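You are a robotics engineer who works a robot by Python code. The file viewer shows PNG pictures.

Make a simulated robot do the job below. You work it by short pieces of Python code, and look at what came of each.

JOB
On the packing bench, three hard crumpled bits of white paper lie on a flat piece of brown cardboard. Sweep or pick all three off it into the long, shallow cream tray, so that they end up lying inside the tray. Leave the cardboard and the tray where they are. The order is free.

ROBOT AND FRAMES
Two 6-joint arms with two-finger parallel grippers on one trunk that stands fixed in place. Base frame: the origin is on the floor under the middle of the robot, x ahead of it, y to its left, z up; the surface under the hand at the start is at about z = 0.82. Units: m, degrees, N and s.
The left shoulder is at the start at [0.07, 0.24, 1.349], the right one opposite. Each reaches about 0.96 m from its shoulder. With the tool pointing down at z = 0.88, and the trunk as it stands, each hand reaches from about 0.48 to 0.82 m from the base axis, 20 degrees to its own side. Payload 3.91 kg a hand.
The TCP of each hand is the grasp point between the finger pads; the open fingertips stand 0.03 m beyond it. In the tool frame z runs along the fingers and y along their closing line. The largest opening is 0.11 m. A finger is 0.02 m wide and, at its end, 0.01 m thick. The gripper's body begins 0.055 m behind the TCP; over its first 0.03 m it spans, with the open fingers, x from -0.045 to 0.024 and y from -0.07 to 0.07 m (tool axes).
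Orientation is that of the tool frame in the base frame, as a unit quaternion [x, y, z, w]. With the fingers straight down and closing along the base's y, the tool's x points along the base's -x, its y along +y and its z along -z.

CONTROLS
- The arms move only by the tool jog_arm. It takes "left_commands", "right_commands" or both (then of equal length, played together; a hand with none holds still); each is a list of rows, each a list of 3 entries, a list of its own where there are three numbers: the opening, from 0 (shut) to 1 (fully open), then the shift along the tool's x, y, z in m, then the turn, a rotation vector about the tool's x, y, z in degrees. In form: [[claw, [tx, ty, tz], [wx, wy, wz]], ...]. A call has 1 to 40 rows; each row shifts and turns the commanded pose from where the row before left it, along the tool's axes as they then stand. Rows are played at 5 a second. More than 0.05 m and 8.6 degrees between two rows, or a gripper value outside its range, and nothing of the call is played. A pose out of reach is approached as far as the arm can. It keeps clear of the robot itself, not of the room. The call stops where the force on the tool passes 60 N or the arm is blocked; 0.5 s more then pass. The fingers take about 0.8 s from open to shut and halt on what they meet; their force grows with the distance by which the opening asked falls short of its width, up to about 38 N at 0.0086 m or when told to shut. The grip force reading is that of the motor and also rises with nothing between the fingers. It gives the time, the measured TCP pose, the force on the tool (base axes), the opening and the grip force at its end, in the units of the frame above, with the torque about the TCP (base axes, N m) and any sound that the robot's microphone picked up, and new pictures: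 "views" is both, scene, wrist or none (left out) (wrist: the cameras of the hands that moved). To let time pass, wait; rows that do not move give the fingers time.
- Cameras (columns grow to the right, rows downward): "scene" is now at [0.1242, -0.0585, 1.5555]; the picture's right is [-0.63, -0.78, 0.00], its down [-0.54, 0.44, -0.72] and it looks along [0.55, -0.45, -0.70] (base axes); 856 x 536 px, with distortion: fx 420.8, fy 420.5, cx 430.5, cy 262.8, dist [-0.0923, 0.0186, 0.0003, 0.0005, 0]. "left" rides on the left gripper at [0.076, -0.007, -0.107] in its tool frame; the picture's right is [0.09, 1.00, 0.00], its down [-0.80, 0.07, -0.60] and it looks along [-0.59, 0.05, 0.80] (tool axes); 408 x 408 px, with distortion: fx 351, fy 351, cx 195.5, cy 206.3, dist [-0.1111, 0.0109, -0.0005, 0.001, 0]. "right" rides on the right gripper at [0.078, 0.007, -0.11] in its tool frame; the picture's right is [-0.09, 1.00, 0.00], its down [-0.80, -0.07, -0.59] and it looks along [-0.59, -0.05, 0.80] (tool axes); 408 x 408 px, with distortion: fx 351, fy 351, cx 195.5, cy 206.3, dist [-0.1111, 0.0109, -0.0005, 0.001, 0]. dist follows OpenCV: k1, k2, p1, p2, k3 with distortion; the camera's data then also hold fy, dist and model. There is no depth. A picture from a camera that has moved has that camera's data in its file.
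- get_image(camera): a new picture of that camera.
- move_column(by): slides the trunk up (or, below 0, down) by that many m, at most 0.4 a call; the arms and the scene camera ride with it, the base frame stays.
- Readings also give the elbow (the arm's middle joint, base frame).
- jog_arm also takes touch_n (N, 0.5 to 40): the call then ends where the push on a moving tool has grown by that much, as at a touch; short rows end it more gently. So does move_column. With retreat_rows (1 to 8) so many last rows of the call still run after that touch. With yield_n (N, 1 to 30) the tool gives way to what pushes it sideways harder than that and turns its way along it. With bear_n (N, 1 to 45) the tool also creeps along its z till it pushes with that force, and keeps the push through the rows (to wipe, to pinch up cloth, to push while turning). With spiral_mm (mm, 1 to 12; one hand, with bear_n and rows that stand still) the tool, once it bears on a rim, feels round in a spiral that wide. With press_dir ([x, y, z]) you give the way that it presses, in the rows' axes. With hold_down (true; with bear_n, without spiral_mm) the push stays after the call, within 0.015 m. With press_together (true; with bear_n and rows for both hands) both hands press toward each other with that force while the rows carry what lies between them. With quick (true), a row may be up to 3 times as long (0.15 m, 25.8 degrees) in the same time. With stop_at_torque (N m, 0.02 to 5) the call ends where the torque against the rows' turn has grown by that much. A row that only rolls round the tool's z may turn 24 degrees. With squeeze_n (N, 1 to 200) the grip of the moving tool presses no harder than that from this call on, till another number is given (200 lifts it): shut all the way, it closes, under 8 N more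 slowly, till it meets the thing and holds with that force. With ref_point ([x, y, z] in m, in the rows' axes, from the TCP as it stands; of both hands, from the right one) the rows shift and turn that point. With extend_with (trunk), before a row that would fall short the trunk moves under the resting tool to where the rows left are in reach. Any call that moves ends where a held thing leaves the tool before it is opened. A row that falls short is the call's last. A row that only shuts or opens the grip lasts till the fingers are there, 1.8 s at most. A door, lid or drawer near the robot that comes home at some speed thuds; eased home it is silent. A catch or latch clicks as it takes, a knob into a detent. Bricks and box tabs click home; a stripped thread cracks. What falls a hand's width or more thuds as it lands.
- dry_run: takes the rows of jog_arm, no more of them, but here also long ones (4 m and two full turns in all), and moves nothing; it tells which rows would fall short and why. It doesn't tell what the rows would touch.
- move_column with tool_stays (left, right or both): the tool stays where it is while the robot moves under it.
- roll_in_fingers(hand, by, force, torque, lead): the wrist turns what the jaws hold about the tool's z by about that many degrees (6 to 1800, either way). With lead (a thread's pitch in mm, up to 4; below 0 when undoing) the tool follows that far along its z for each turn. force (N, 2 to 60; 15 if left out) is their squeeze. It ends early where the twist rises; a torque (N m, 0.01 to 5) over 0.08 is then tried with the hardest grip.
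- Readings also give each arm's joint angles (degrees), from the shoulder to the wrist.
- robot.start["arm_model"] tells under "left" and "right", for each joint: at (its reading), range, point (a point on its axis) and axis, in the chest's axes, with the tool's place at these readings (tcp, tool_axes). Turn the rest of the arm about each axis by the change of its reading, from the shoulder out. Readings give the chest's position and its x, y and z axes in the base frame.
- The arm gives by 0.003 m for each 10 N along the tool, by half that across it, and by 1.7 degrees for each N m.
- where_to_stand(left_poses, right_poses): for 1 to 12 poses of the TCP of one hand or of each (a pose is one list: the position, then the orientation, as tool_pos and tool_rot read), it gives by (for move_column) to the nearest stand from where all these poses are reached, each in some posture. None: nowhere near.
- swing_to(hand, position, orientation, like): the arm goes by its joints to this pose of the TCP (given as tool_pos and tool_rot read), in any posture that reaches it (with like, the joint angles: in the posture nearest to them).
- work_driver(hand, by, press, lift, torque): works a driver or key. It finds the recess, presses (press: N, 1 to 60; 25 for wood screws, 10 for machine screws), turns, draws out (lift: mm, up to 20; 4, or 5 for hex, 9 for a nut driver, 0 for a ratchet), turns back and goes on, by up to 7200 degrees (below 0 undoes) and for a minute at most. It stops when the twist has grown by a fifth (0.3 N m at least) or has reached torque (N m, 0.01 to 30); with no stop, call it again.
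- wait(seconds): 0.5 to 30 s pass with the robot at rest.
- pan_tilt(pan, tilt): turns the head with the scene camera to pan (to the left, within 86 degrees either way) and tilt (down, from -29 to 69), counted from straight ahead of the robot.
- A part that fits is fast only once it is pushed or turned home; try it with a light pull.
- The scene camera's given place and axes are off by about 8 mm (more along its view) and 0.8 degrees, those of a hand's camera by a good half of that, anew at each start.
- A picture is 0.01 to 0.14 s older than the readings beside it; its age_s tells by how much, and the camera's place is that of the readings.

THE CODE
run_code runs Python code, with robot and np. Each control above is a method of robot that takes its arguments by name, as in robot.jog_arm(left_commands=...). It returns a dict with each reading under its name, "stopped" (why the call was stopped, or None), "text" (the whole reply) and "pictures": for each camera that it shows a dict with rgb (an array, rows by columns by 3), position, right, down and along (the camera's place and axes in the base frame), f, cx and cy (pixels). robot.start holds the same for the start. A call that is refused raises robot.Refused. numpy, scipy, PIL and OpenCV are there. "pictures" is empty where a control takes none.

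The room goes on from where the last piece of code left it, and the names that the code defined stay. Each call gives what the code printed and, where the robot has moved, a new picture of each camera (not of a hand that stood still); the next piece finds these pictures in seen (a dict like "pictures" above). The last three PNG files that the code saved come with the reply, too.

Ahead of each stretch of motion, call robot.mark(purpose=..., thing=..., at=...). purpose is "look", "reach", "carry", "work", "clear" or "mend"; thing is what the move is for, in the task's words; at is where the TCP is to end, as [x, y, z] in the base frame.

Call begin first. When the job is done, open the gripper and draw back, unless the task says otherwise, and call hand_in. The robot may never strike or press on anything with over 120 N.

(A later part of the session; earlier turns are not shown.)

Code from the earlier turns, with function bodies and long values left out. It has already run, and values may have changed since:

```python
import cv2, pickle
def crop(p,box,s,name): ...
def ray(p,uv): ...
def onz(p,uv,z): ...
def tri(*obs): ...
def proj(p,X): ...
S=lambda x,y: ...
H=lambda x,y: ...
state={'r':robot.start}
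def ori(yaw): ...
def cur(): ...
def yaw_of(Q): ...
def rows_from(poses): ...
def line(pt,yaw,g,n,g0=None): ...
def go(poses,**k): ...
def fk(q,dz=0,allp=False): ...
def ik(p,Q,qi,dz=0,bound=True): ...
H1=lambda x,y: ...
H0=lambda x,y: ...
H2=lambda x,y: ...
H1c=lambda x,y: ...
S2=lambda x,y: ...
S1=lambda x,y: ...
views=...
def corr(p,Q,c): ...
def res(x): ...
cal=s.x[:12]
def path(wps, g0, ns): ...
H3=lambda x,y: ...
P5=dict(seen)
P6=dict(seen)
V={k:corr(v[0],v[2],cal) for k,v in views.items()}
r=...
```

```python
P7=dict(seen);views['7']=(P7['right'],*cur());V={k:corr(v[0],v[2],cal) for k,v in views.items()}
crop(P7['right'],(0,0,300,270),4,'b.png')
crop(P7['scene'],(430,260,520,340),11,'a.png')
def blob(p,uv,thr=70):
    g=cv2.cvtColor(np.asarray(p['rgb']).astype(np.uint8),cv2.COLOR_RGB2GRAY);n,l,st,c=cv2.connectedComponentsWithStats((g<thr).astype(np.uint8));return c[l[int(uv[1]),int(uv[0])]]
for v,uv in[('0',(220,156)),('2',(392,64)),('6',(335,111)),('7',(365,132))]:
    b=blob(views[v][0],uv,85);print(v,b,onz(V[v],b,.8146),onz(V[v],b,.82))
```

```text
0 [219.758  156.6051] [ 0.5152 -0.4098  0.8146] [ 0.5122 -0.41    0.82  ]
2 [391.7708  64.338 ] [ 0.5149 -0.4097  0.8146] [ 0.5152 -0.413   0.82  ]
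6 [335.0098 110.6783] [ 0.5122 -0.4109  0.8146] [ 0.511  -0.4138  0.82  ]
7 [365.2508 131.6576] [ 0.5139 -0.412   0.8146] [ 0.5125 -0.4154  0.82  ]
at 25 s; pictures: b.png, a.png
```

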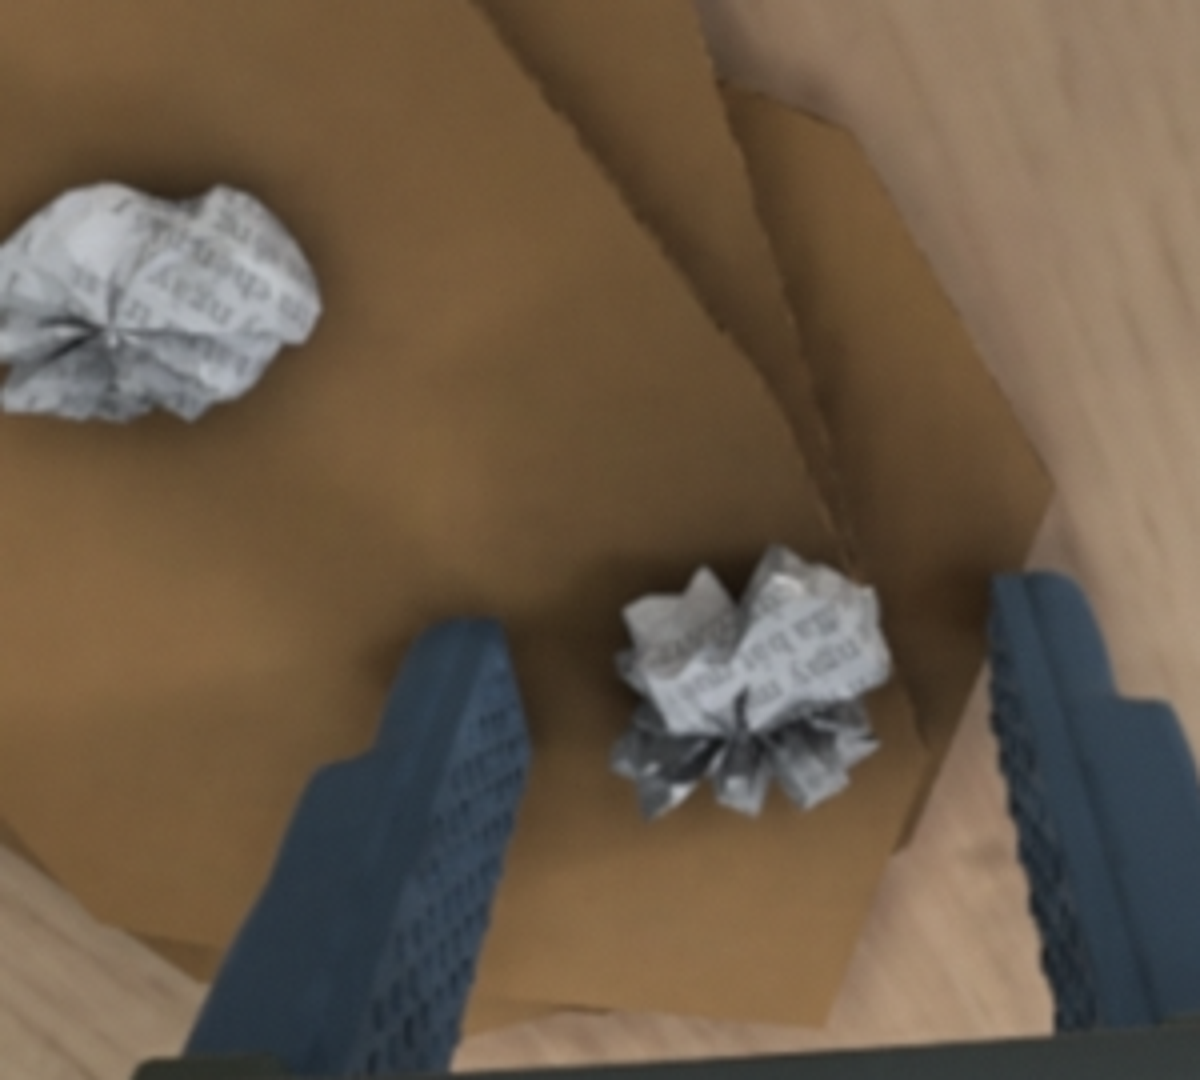

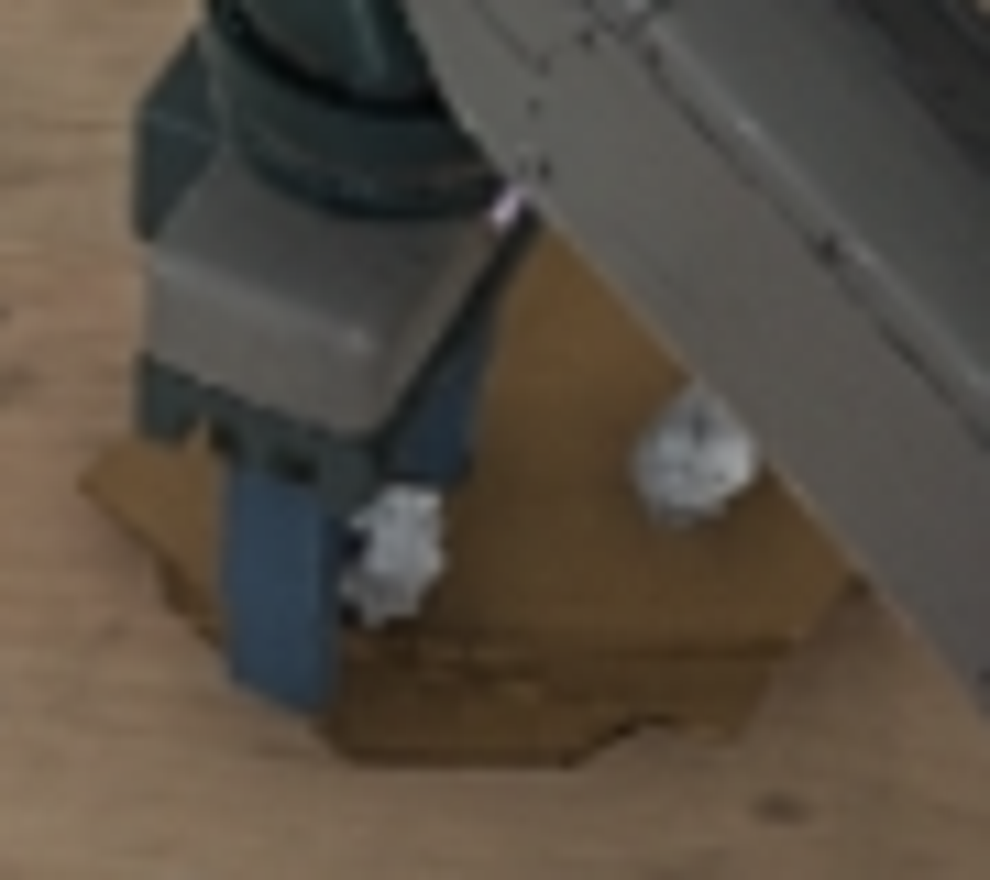

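```python
r=robot.jog_arm(right_commands=[[0,[0,0,-.0015],[0,0,0]]]+[[0,[0,0,0],[0,0,0]]]*4,squeeze_n=10);state['r']=r;print(r['text'])
```

```text
time_s: 26.7
left_tool_pos: [0.7235, 0.2397, 0.9292]
left_tool_rot: [0.0, 1.0, 0.001, -0.002]
left_contact_force: [-0.4, -0.1, -0.2]
left_mean force: [-0.09, 0.01, 0.11]
left_torque: [0.01, 0.01, -0.02]
left_grip_width: 0.11
left_gripper_force: 0.0
left_joint angles: [43.2, 0.0, 0.0, 59.4, -0.1, -102.5, 0.0]
left_elbow: [0.3646, 0.2405, 1.0613]
right_tool_pos: [0.5494, -0.4901, 0.864]
right_tool_rot: [-0.199, 0.98, 0.001, -0.002]
right_contact_force: [-0.4, 0.0, -0.2]
right_mean force: [0.17, 0.0, 0.06]
right_torque: [0.02, 0.0, -0.01]
right_grip_width: 0.0342
right_gripper_force: 0.2
right_joint angles: [16.8, 30.8, 0.0, 81.0, 29.7, -99.1, -27.7]
right_elbow: [0.1944, -0.4518, 1.0155]
right joints allow a turn about the tool's z of: [200.0, -140.0]
trunk travel left (down, up): [-0.843, 0.097]
chest position: [0.0049, -0.002, 1.3471]
chest axes: [[1.0, 0.0, -0.0033], [0.0, 1.0, 0.0009], [0.0033, -0.0009, 1.0]]
head pan, tilt: [-39.1, 44.1]
at 27 s; pictures: scene, right
```

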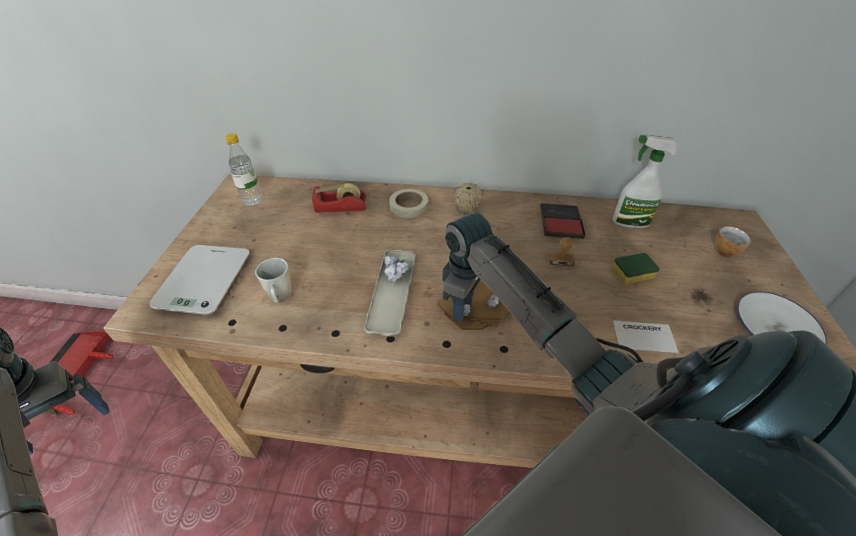

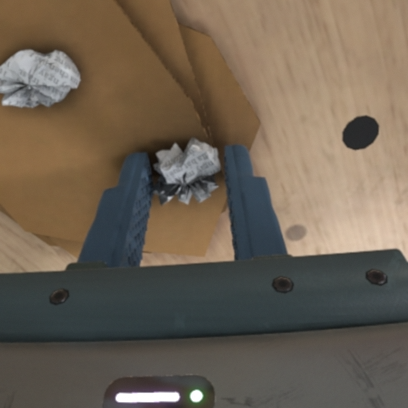

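```python
r=robot.jog_arm(right_commands=[[0,[0,0,0],[0,0,0]]]*3);state['r']=r;print(r['text'])
```

```text
time_s: 28.2
left_tool_pos: [0.7236, 0.2397, 0.9291]
left_tool_rot: [0.0, 1.0, 0.001, -0.002]
left_contact_force: [0.2, -0.1, -0.5]
left_mean force: [-0.08, 0.12, -0.05]
left_torque: [-0.03, -0.04, -0.01]
left_grip_width: 0.11
left_gripper_force: 0.1
left_joint angles: [43.2, 0.0, 0.0, 59.4, -0.1, -102.5, 0.0]
left_elbow: [0.3646, 0.2405, 1.0613]
right_tool_pos: [0.5501, -0.49, 0.8623]
right_tool_rot: [-0.2, 0.98, -0.001, -0.001]
right_contact_force: [0.4, 0.3, -0.3]
right_mean force: [-0.1, -0.15, 0.85]
right_torque: [-0.02, 0.02, -0.01]
right_grip_width: 0.025
right_gripper_force: 5.3
right_joint angles: [16.8, 30.8, 0.0, 81.0, 29.5, -98.9, -27.8]
right_elbow: [0.1944, -0.4518, 1.0155]
right joints allow a turn about the tool's z of: [200.0, -140.0]
trunk travel left (down, up): [-0.843, 0.097]
chest position: [0.005, -0.002, 1.3471]
chest axes: [[1.0, 0.0, -0.0033], [0.0, 1.0, 0.001], [0.0033, -0.001, 1.0]]
head pan, tilt: [-39.1, 44.1]
at 28 s; pictures: scene, right
```

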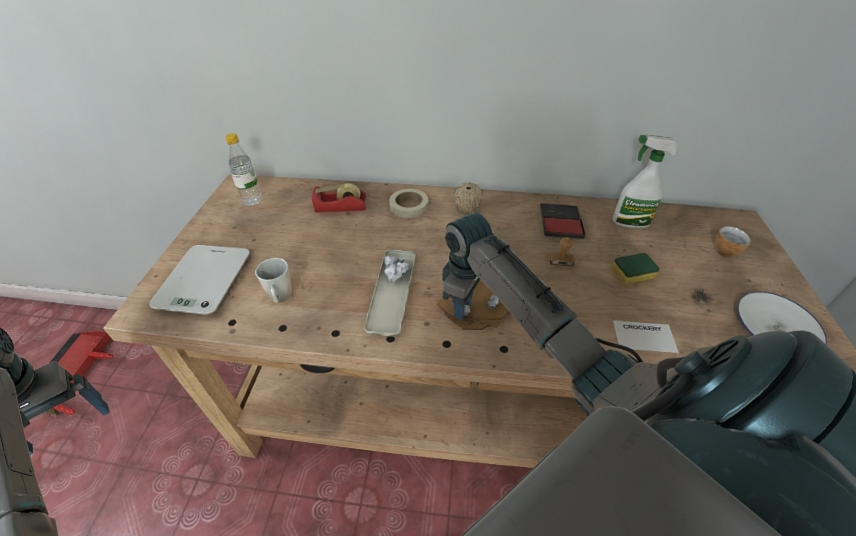

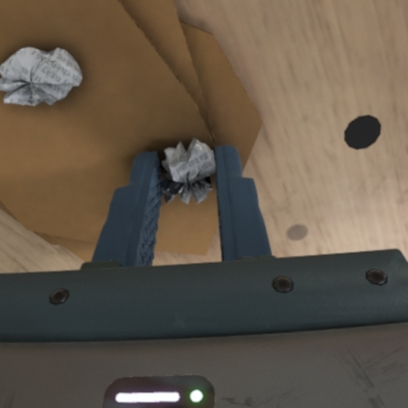

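```python
robot.mark(purpose='carry',thing='second crumpled bit of paper',at=[.693,-.391,.857])
r=go(path([((.554,-.487,.895),24,0),((.62,-.44,.91),35,0),((.693,-.391,.872),44,0)],0,[3,4,6]))
```

```text
time_s: 31.8
left_tool_pos: [0.7236, 0.2398, 0.9282]
left_tool_rot: [0.0, 1.0, 0.001, -0.002]
left_contact_force: [0.1, 0.0, 1.0]
left_torque: [-0.02, 0.03, -0.01]
left_grip_width: 0.11
left_gripper_force: 0.0
left_joint angles: [43.1, 0.0, 0.0, 59.6, -0.1, -102.6, 0.0]
left_elbow: [0.3646, 0.2405, 1.0613]
right_tool_pos: [0.694, -0.3883, 0.871]
right_tool_rot: [-0.376, 0.927, -0.001, 0.0]
right_contact_force: [-0.3, -0.1, -0.5]
right_torque: [-0.01, 0.01, -0.04]
right_grip_width: 0.024
right_gripper_force: 7.3
right_joint angles: [38.3, 13.7, 0.0, 56.9, 10.7, -95.7, -51.7]
right_elbow: [0.3312, -0.3382, 1.0498]
right joints allow a turn about the tool's z of: [220.0, -120.0]
trunk travel left (down, up): [-0.843, 0.097]
chest position: [0.0057, -0.0014, 1.3473]
chest axes: [[1.0, 0.0, -0.0039], [0.0, 1.0, 0.0005], [0.0039, -0.0005, 1.0]]
head pan, tilt: [-39.1, 44.1]
at 32 s; pictures: scene, right
```

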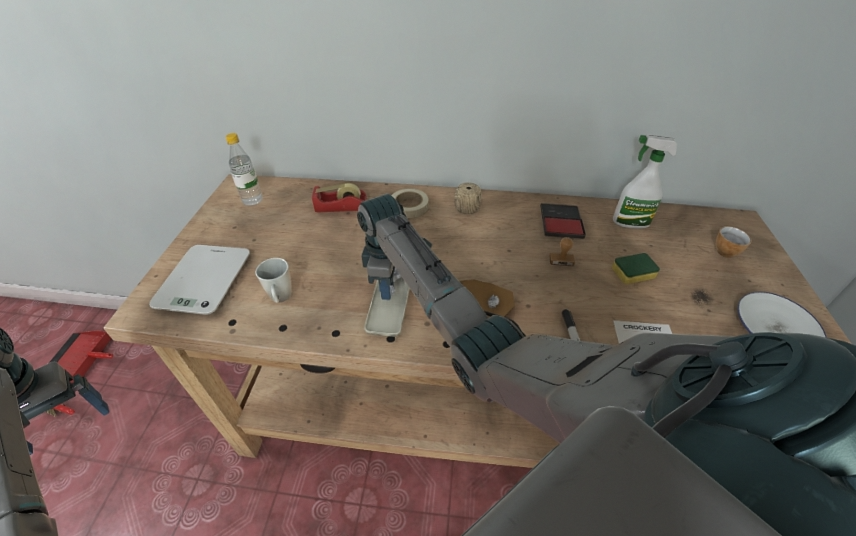

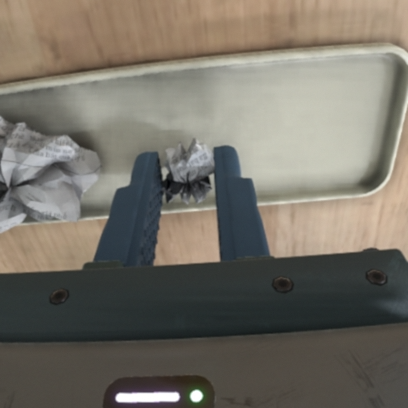

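```python
r=go(line((.692,-.389,.8575),44,0,3),touch_n=3)
robot.mark(purpose='clear',thing='second crumpled bit of paper',at=[.692,-.389,.8575])
r=robot.jog_arm(right_commands=[[.43,[0,0,0],[0,0,0]]]);state['r']=r;print(r['right_tool_pos'],r['right_grip_width'])
```

```text
time_s: 32.9
left_tool_pos: [0.7236, 0.2397, 0.9283]
left_tool_rot: [0.0, 1.0, 0.001, -0.002]
left_contact_force: [0.0, 0.0, 0.4]
left_torque: [0.02, 0.01, -0.02]
left_grip_width: 0.11
left_gripper_force: 0.0
left_joint angles: [43.1, 0.0, 0.0, 59.6, -0.1, -102.6, 0.0]
left_elbow: [0.3646, 0.2405, 1.0613]
right_tool_pos: [0.6905, -0.3906, 0.8575]
right_tool_rot: [-0.376, 0.927, -0.001, 0.0]
right_contact_force: [0.1, 0.1, 0.0]
right_torque: [0.03, 0.02, 0.02]
right_grip_width: 0.024
right_gripper_force: 7.3
right_joint angles: [37.9, 13.7, 0.0, 55.2, 10.7, -93.7, -52.0]
right_elbow: [0.3311, -0.3364, 1.0447]
right joints allow a turn about the tool's z of: [220.0, -120.0]
trunk travel left (down, up): [-0.843, 0.097]
chest position: [0.0057, -0.0015, 1.3473]
chest axes: [[1.0, 0.0, -0.0039], [0.0, 1.0, 0.0005], [0.0039, -0.0005, 1.0]]
head pan, tilt: [-39.1, 44.1]
[0.6919, -0.3911, 0.8576] 0.047
at 34 s; pictures: scene, right
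```

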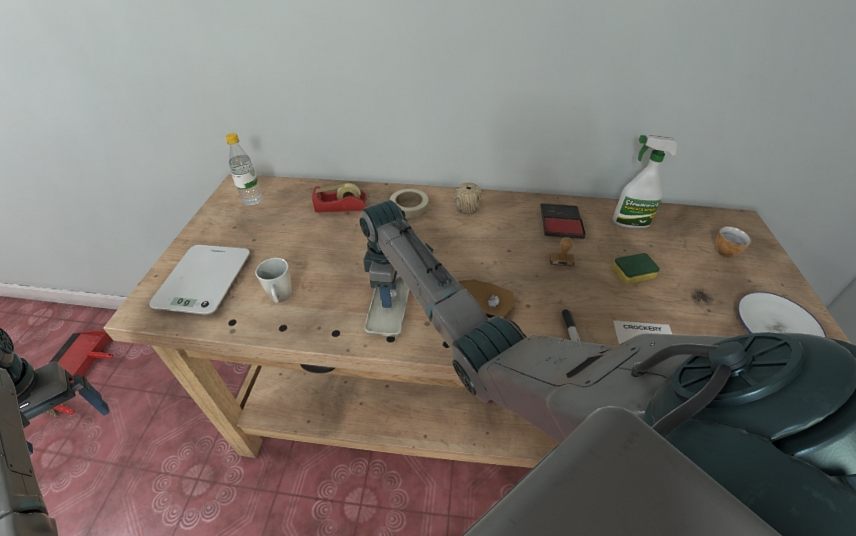

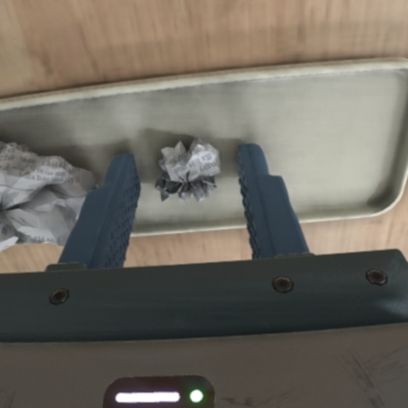

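```python
robot.mark(purpose='reach',thing='third crumpled bit of paper',at=[.5275,-.558,.861])
r=go(path([((.688,-.395,.895),43,.43),((.61,-.475,.915),35,.5),((.533,-.552,.897),28,.55),((.5275,-.558,.874),27,.55)],.43,[3,4,4,3]))
```

```text
time_s: 37.5
left_tool_pos: [0.7245, 0.2391, 0.9288]
left_tool_rot: [0.0, 1.0, 0.001, -0.002]
left_contact_force: [0.1, -0.5, 0.5]
left_torque: [-0.03, 0.01, 0.02]
left_grip_width: 0.11
left_gripper_force: 0.1
left_joint angles: [43.2, 0.0, 0.0, 59.3, -0.1, -102.5, 0.0]
left_elbow: [0.3646, 0.2405, 1.0613]
right_tool_pos: [0.5268, -0.5576, 0.8721]
right_tool_rot: [-0.232, 0.973, 0.002, 0.0]
right_contact_force: [0.0, 1.0, -0.3]
right_torque: [-0.03, 0.04, 0.0]
right_grip_width: 0.0601
right_gripper_force: 0.0
right_joint angles: [14.3, 39.4, 0.0, 78.9, 38.4, -95.4, -33.9]
right_elbow: [0.1661, -0.5006, 1.0475]
right joints allow a turn about the tool's z of: [200.0, -130.0]
trunk travel left (down, up): [-0.843, 0.097]
chest position: [0.0044, -0.001, 1.3469]
chest axes: [[1.0, 0.0, -0.0032], [0.0, 1.0, 0.0012], [0.0032, -0.0012, 1.0]]
head pan, tilt: [-39.1, 44.1]
at 37 s; pictures: scene, right
```

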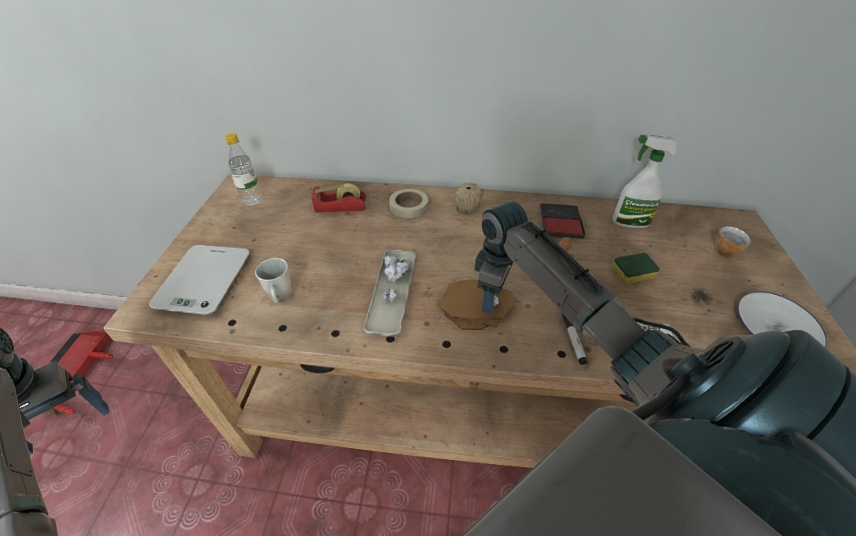

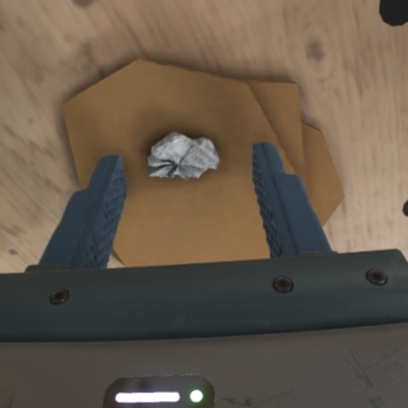

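```python
views['8']=(seen['right'],*cur());V={k:corr(v[0],v[2],cal) for k,v in views.items()}
print(onz(V['8'],(183,156),.833),tri((V['6'],(62,52)),(V['8'],(183,156))))
r=go(line((.5272,-.5585,.8612),27,.5,3),touch_n=2.5)
r=robot.jog_arm(right_commands=[[0,[0,0,0],[0,0,0]]]*2,squeeze_n=10);state['r']=r;print({k:v for k,v in r.items() if k.startswith('right_')})
```

```text
[ 0.5269 -0.5591  0.833 ] (array([ 0.5269, -0.5589,  0.8323]), [np.float64(0.0002789672251465073), np.float64(0.00027896722514664447)])
time_s: 38.9
left_tool_pos: [0.7246, 0.2392, 0.9288]
left_tool_rot: [0.0, 1.0, 0.001, -0.002]
left_contact_force: [1.0, -0.2, -0.1]
left_torque: [-0.02, 0.0, -0.03]
left_grip_width: 0.11
left_gripper_force: 0.1
left_joint angles: [43.2, 0.0, 0.0, 59.3, -0.1, -102.4, 0.0]
left_elbow: [0.3646, 0.2405, 1.0613]
right_tool_pos: [0.5254, -0.5576, 0.8625]
right_tool_rot: [-0.233, 0.973, -0.001, 0.002]
right_contact_force: [-0.6, 0.5, -0.4]
right_torque: [-0.01, 0.02, 0.03]
right_grip_width: 0.0537
right_gripper_force: 0.0
right_joint angles: [13.9, 38.8, 0.0, 78.0, 37.7, -94.1, -34.4]
right_elbow: [0.1664, -0.4952, 1.0409]
right joints allow a turn about the tool's z of: [200.0, -130.0]
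trunk travel left (down, up): [-0.843, 0.097]
chest position: [0.0044, -0.0009, 1.3469]
chest axes: [[1.0, 0.0, -0.0032], [0.0, 1.0, 0.0012], [0.0032, -0.0012, 1.0]]
head pan, tilt: [-39.1, 44.1]
{'right_tool_pos': [0.5249, -0.5573, 0.8623], 'right_tool_rot': [-0.233, 0.973, -0.001, 0.003], 'right_contact_force': [0.1, -0.3, 0.1], 'right_mean force': [0.03, -0.04, -0.18], 'right_torque': [0.01, 0.02, 0.0], 'right_grip_width': 0.0317, 'right_gripper_force': 7.5, 'right_joint angles': [13.7, 38.9, 0.0, 78.3, 37.7, -94.0, -34.2], 'right_elbow': [0.1627, -0.4962, 1.0429]}
at 41 s; pictures: scene, right
```

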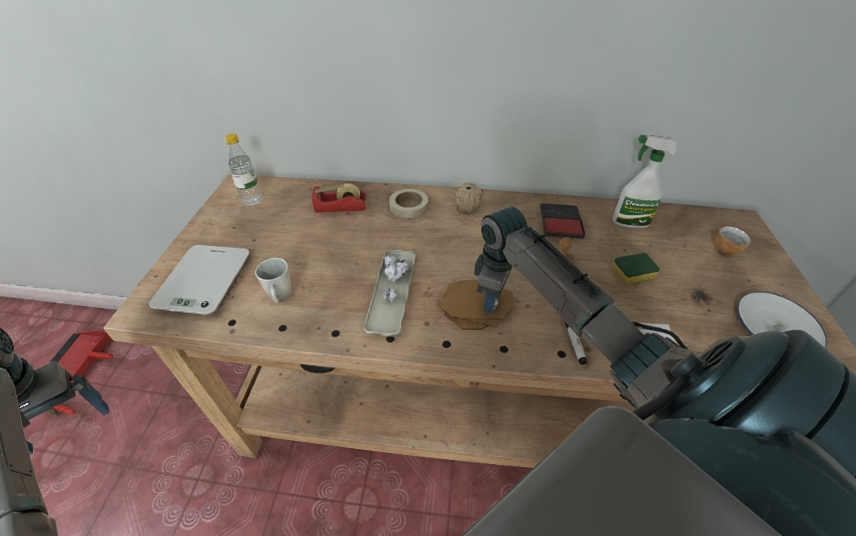

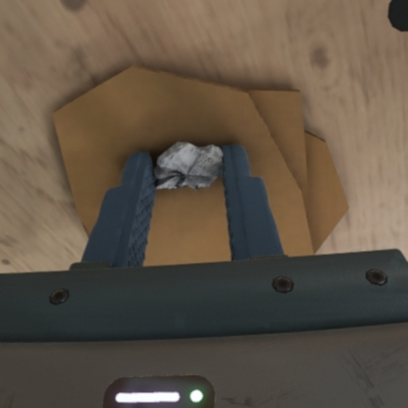

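```python
robot.mark(purpose='carry',thing='third crumpled bit of paper',at=[.6525,-.3515,.857])
r=go(path([((.529,-.552,.895),28,0),((.595,-.445,.912),36,0),((.648,-.359,.895),43,0),((.6525,-.3515,.876),44,0)],0,[3,4,4,3]))
```

```text
time_s: 44.5
left_tool_pos: [0.7248, 0.2397, 0.927]
left_tool_rot: [0.0, 1.0, 0.001, -0.002]
left_contact_force: [-0.3, -0.6, 0.5]
left_torque: [-0.02, 0.03, 0.01]
left_grip_width: 0.11
left_gripper_force: 0.0
left_joint angles: [43.1, 0.0, 0.0, 59.5, -0.1, -102.5, 0.0]
left_elbow: [0.3646, 0.2405, 1.0613]
right_tool_pos: [0.654, -0.3518, 0.8765]
right_tool_rot: [-0.374, 0.927, 0.0, 0.001]
right_contact_force: [0.1, -0.4, 0.4]
right_torque: [-0.02, 0.03, -0.01]
right_grip_width: 0.0317
right_gripper_force: 7.3
right_joint angles: [31.1, 11.6, 0.0, 70.5, 10.2, -101.7, -47.8]
right_elbow: [0.2953, -0.3244, 1.0135]
right joints allow a turn about the tool's z of: [220.0, -120.0]
trunk travel left (down, up): [-0.843, 0.097]
chest position: [0.0058, -0.001, 1.3467]
chest axes: [[1.0, 0.0001, -0.0037], [-0.0001, 1.0, 0.0005], [0.0037, -0.0005, 1.0]]
head pan, tilt: [-39.1, 44.1]
at 44 s; pictures: scene, right
```

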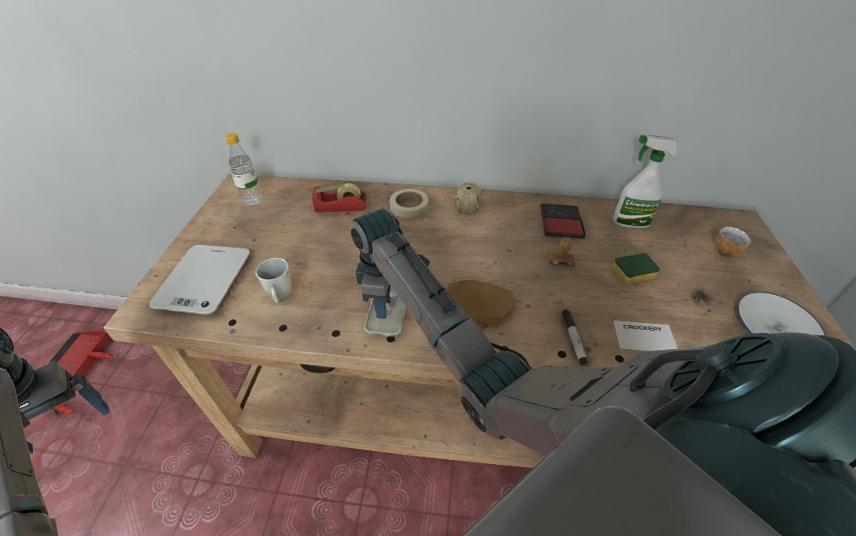

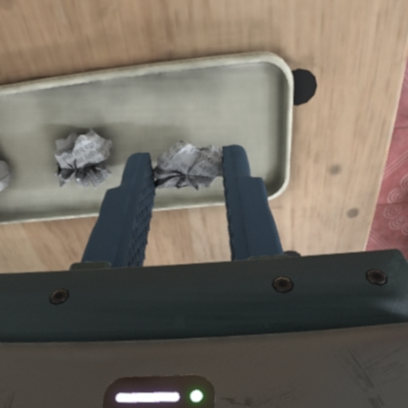

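```python
r=go(line((.651,-.350,.857),44,0,3),touch_n=3);
robot.mark(purpose='clear',thing='third crumpled bit of paper',at=[.651,-.350,.857])
r=robot.jog_arm(right_commands=[[.44,[0,0,0],[0,0,0]]]);state['r']=r;print(r['right_tool_pos'],r['right_grip_width'])
```

```text
time_s: 46.6
left_tool_pos: [0.7248, 0.2398, 0.927]
left_tool_rot: [0.0, 1.0, 0.001, -0.002]
left_contact_force: [0.0, 0.0, -0.1]
left_torque: [0.03, 0.0, -0.03]
left_grip_width: 0.11
left_gripper_force: 0.0
left_joint angles: [43.1, 0.0, 0.0, 59.5, -0.1, -102.5, 0.0]
left_elbow: [0.3646, 0.2405, 1.0613]
right_tool_pos: [0.6517, -0.3519, 0.8561]
right_tool_rot: [-0.374, 0.927, 0.0, 0.001]
right_contact_force: [0.3, 0.4, 0.1]
right_torque: [0.0, -0.03, 0.03]
right_grip_width: 0.0317
right_gripper_force: 7.0
right_joint angles: [30.3, 11.4, 0.0, 68.8, 10.0, -99.1, -48.1]
right_elbow: [0.2899, -0.319, 1.0133]
right joints allow a turn about the tool's z of: [220.0, -120.0]
trunk travel left (down, up): [-0.843, 0.097]
chest position: [0.0058, -0.0009, 1.3467]
chest axes: [[1.0, 0.0, -0.0037], [0.0, 1.0, 0.0004], [0.0037, -0.0004, 1.0]]
head pan, tilt: [-39.1, 44.1]
[0.6521, -0.3504, 0.8575] 0.0487
at 47 s; pictures: scene, right
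```

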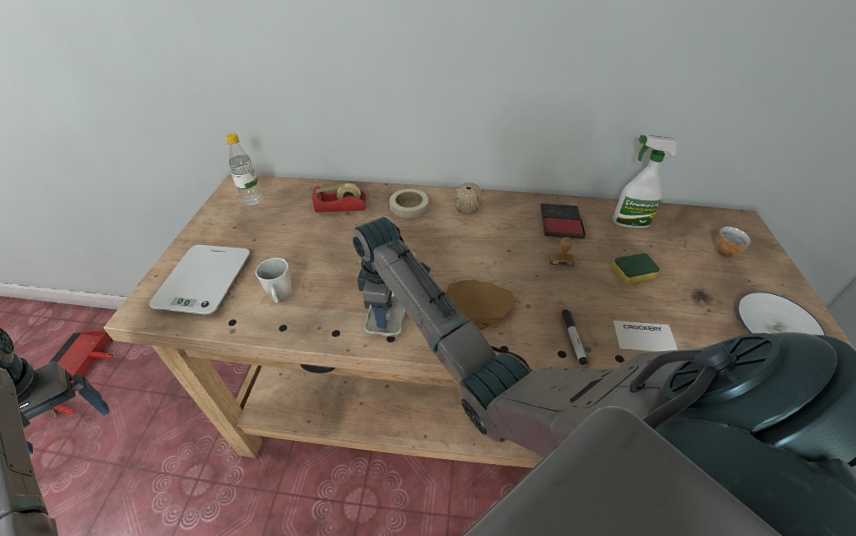

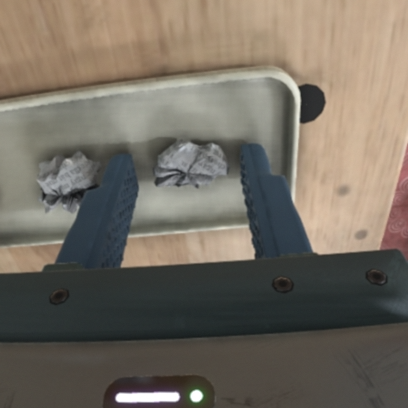

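```python
ps=path([((.652,-.353,.895),44,.44),((.635,-.45,.975),44,1)],.44,[3,6])
d=robot.dry_run(right_commands=rows_from(ps))['text'];print(d)
if 'every row' in d:
    robot.mark(purpose='clear',thing='cream tray',at=[.635,-.45,.975])
    r=go(ps)
    crop(robot.get_image(camera='scene')['pictures']['scene'],(340,220,560,360),5,'a.png')
    crop(robot.get_image(camera='right')['pictures']['right'],(0,60,408,280),3,'b.png')
```

```text
every row is in reach
time_s: 49.4
left_tool_pos: [0.7248, 0.2394, 0.927]
left_tool_rot: [0.0, 1.0, 0.001, -0.002]
left_contact_force: [-0.2, -0.3, -1.2]
left_torque: [-0.01, -0.02, -0.03]
left_grip_width: 0.11
left_gripper_force: 0.0
left_joint angles: [43.1, 0.0, 0.0, 59.5, -0.1, -102.5, 0.0]
left_elbow: [0.3646, 0.2405, 1.0613]
right_tool_pos: [0.6321, -0.449, 0.9745]
right_tool_rot: [-0.378, 0.926, 0.001, 0.0]
right_contact_force: [0.4, 0.3, 0.2]
right_torque: [-0.01, -0.02, 0.02]
right_grip_width: 0.1101
right_gripper_force: 0.1
right_joint angles: [33.3, 24.5, 0.0, 78.2, 22.0, -112.3, -49.6]
right_elbow: [0.2911, -0.4102, 1.0492]
right joints allow a turn about the tool's z of: [220.0, -120.0]
trunk travel left (down, up): [-0.843, 0.097]
chest position: [0.0057, -0.0009, 1.3478]
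chest axes: [[1.0, 0.0001, -0.0037], [-0.0001, 1.0, 0.0008], [0.0037, -0.0008, 1.0]]
head pan, tilt: [-39.1, 44.1]
at 49 s; pictures: scene, right, a.png, b.png
```

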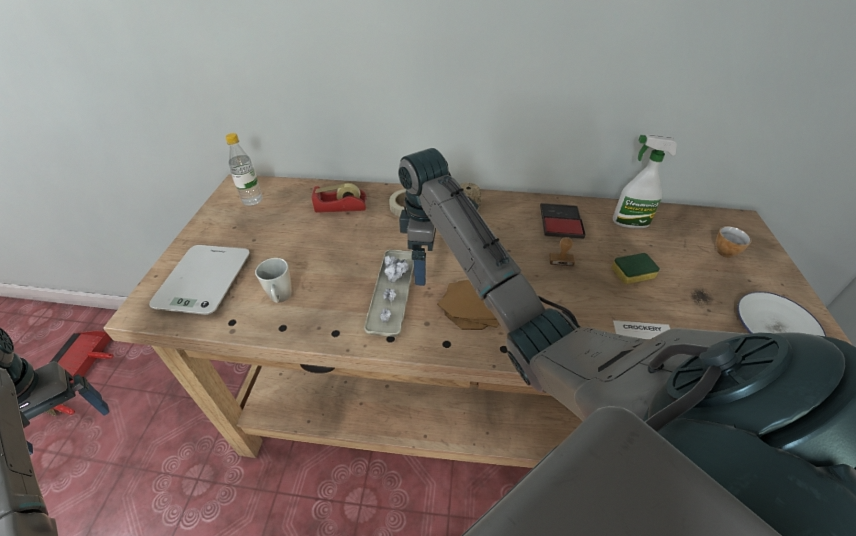

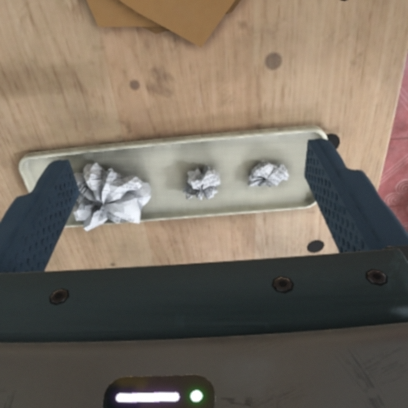

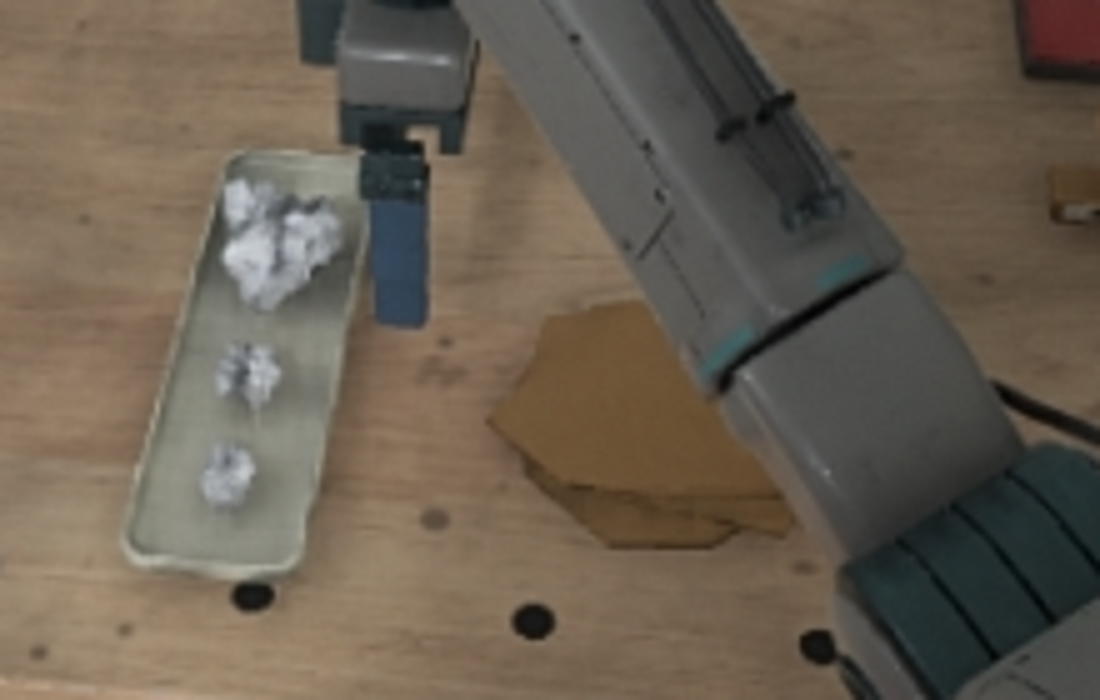

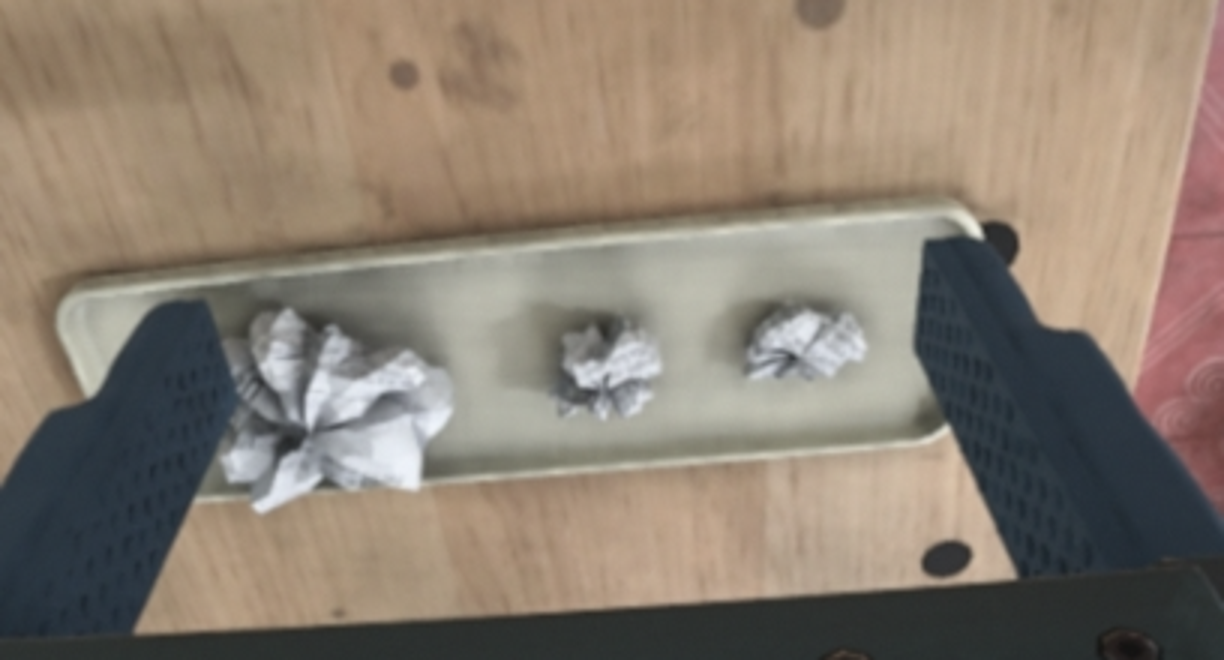

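Request:
hand_in()

```text
Handed in.
```

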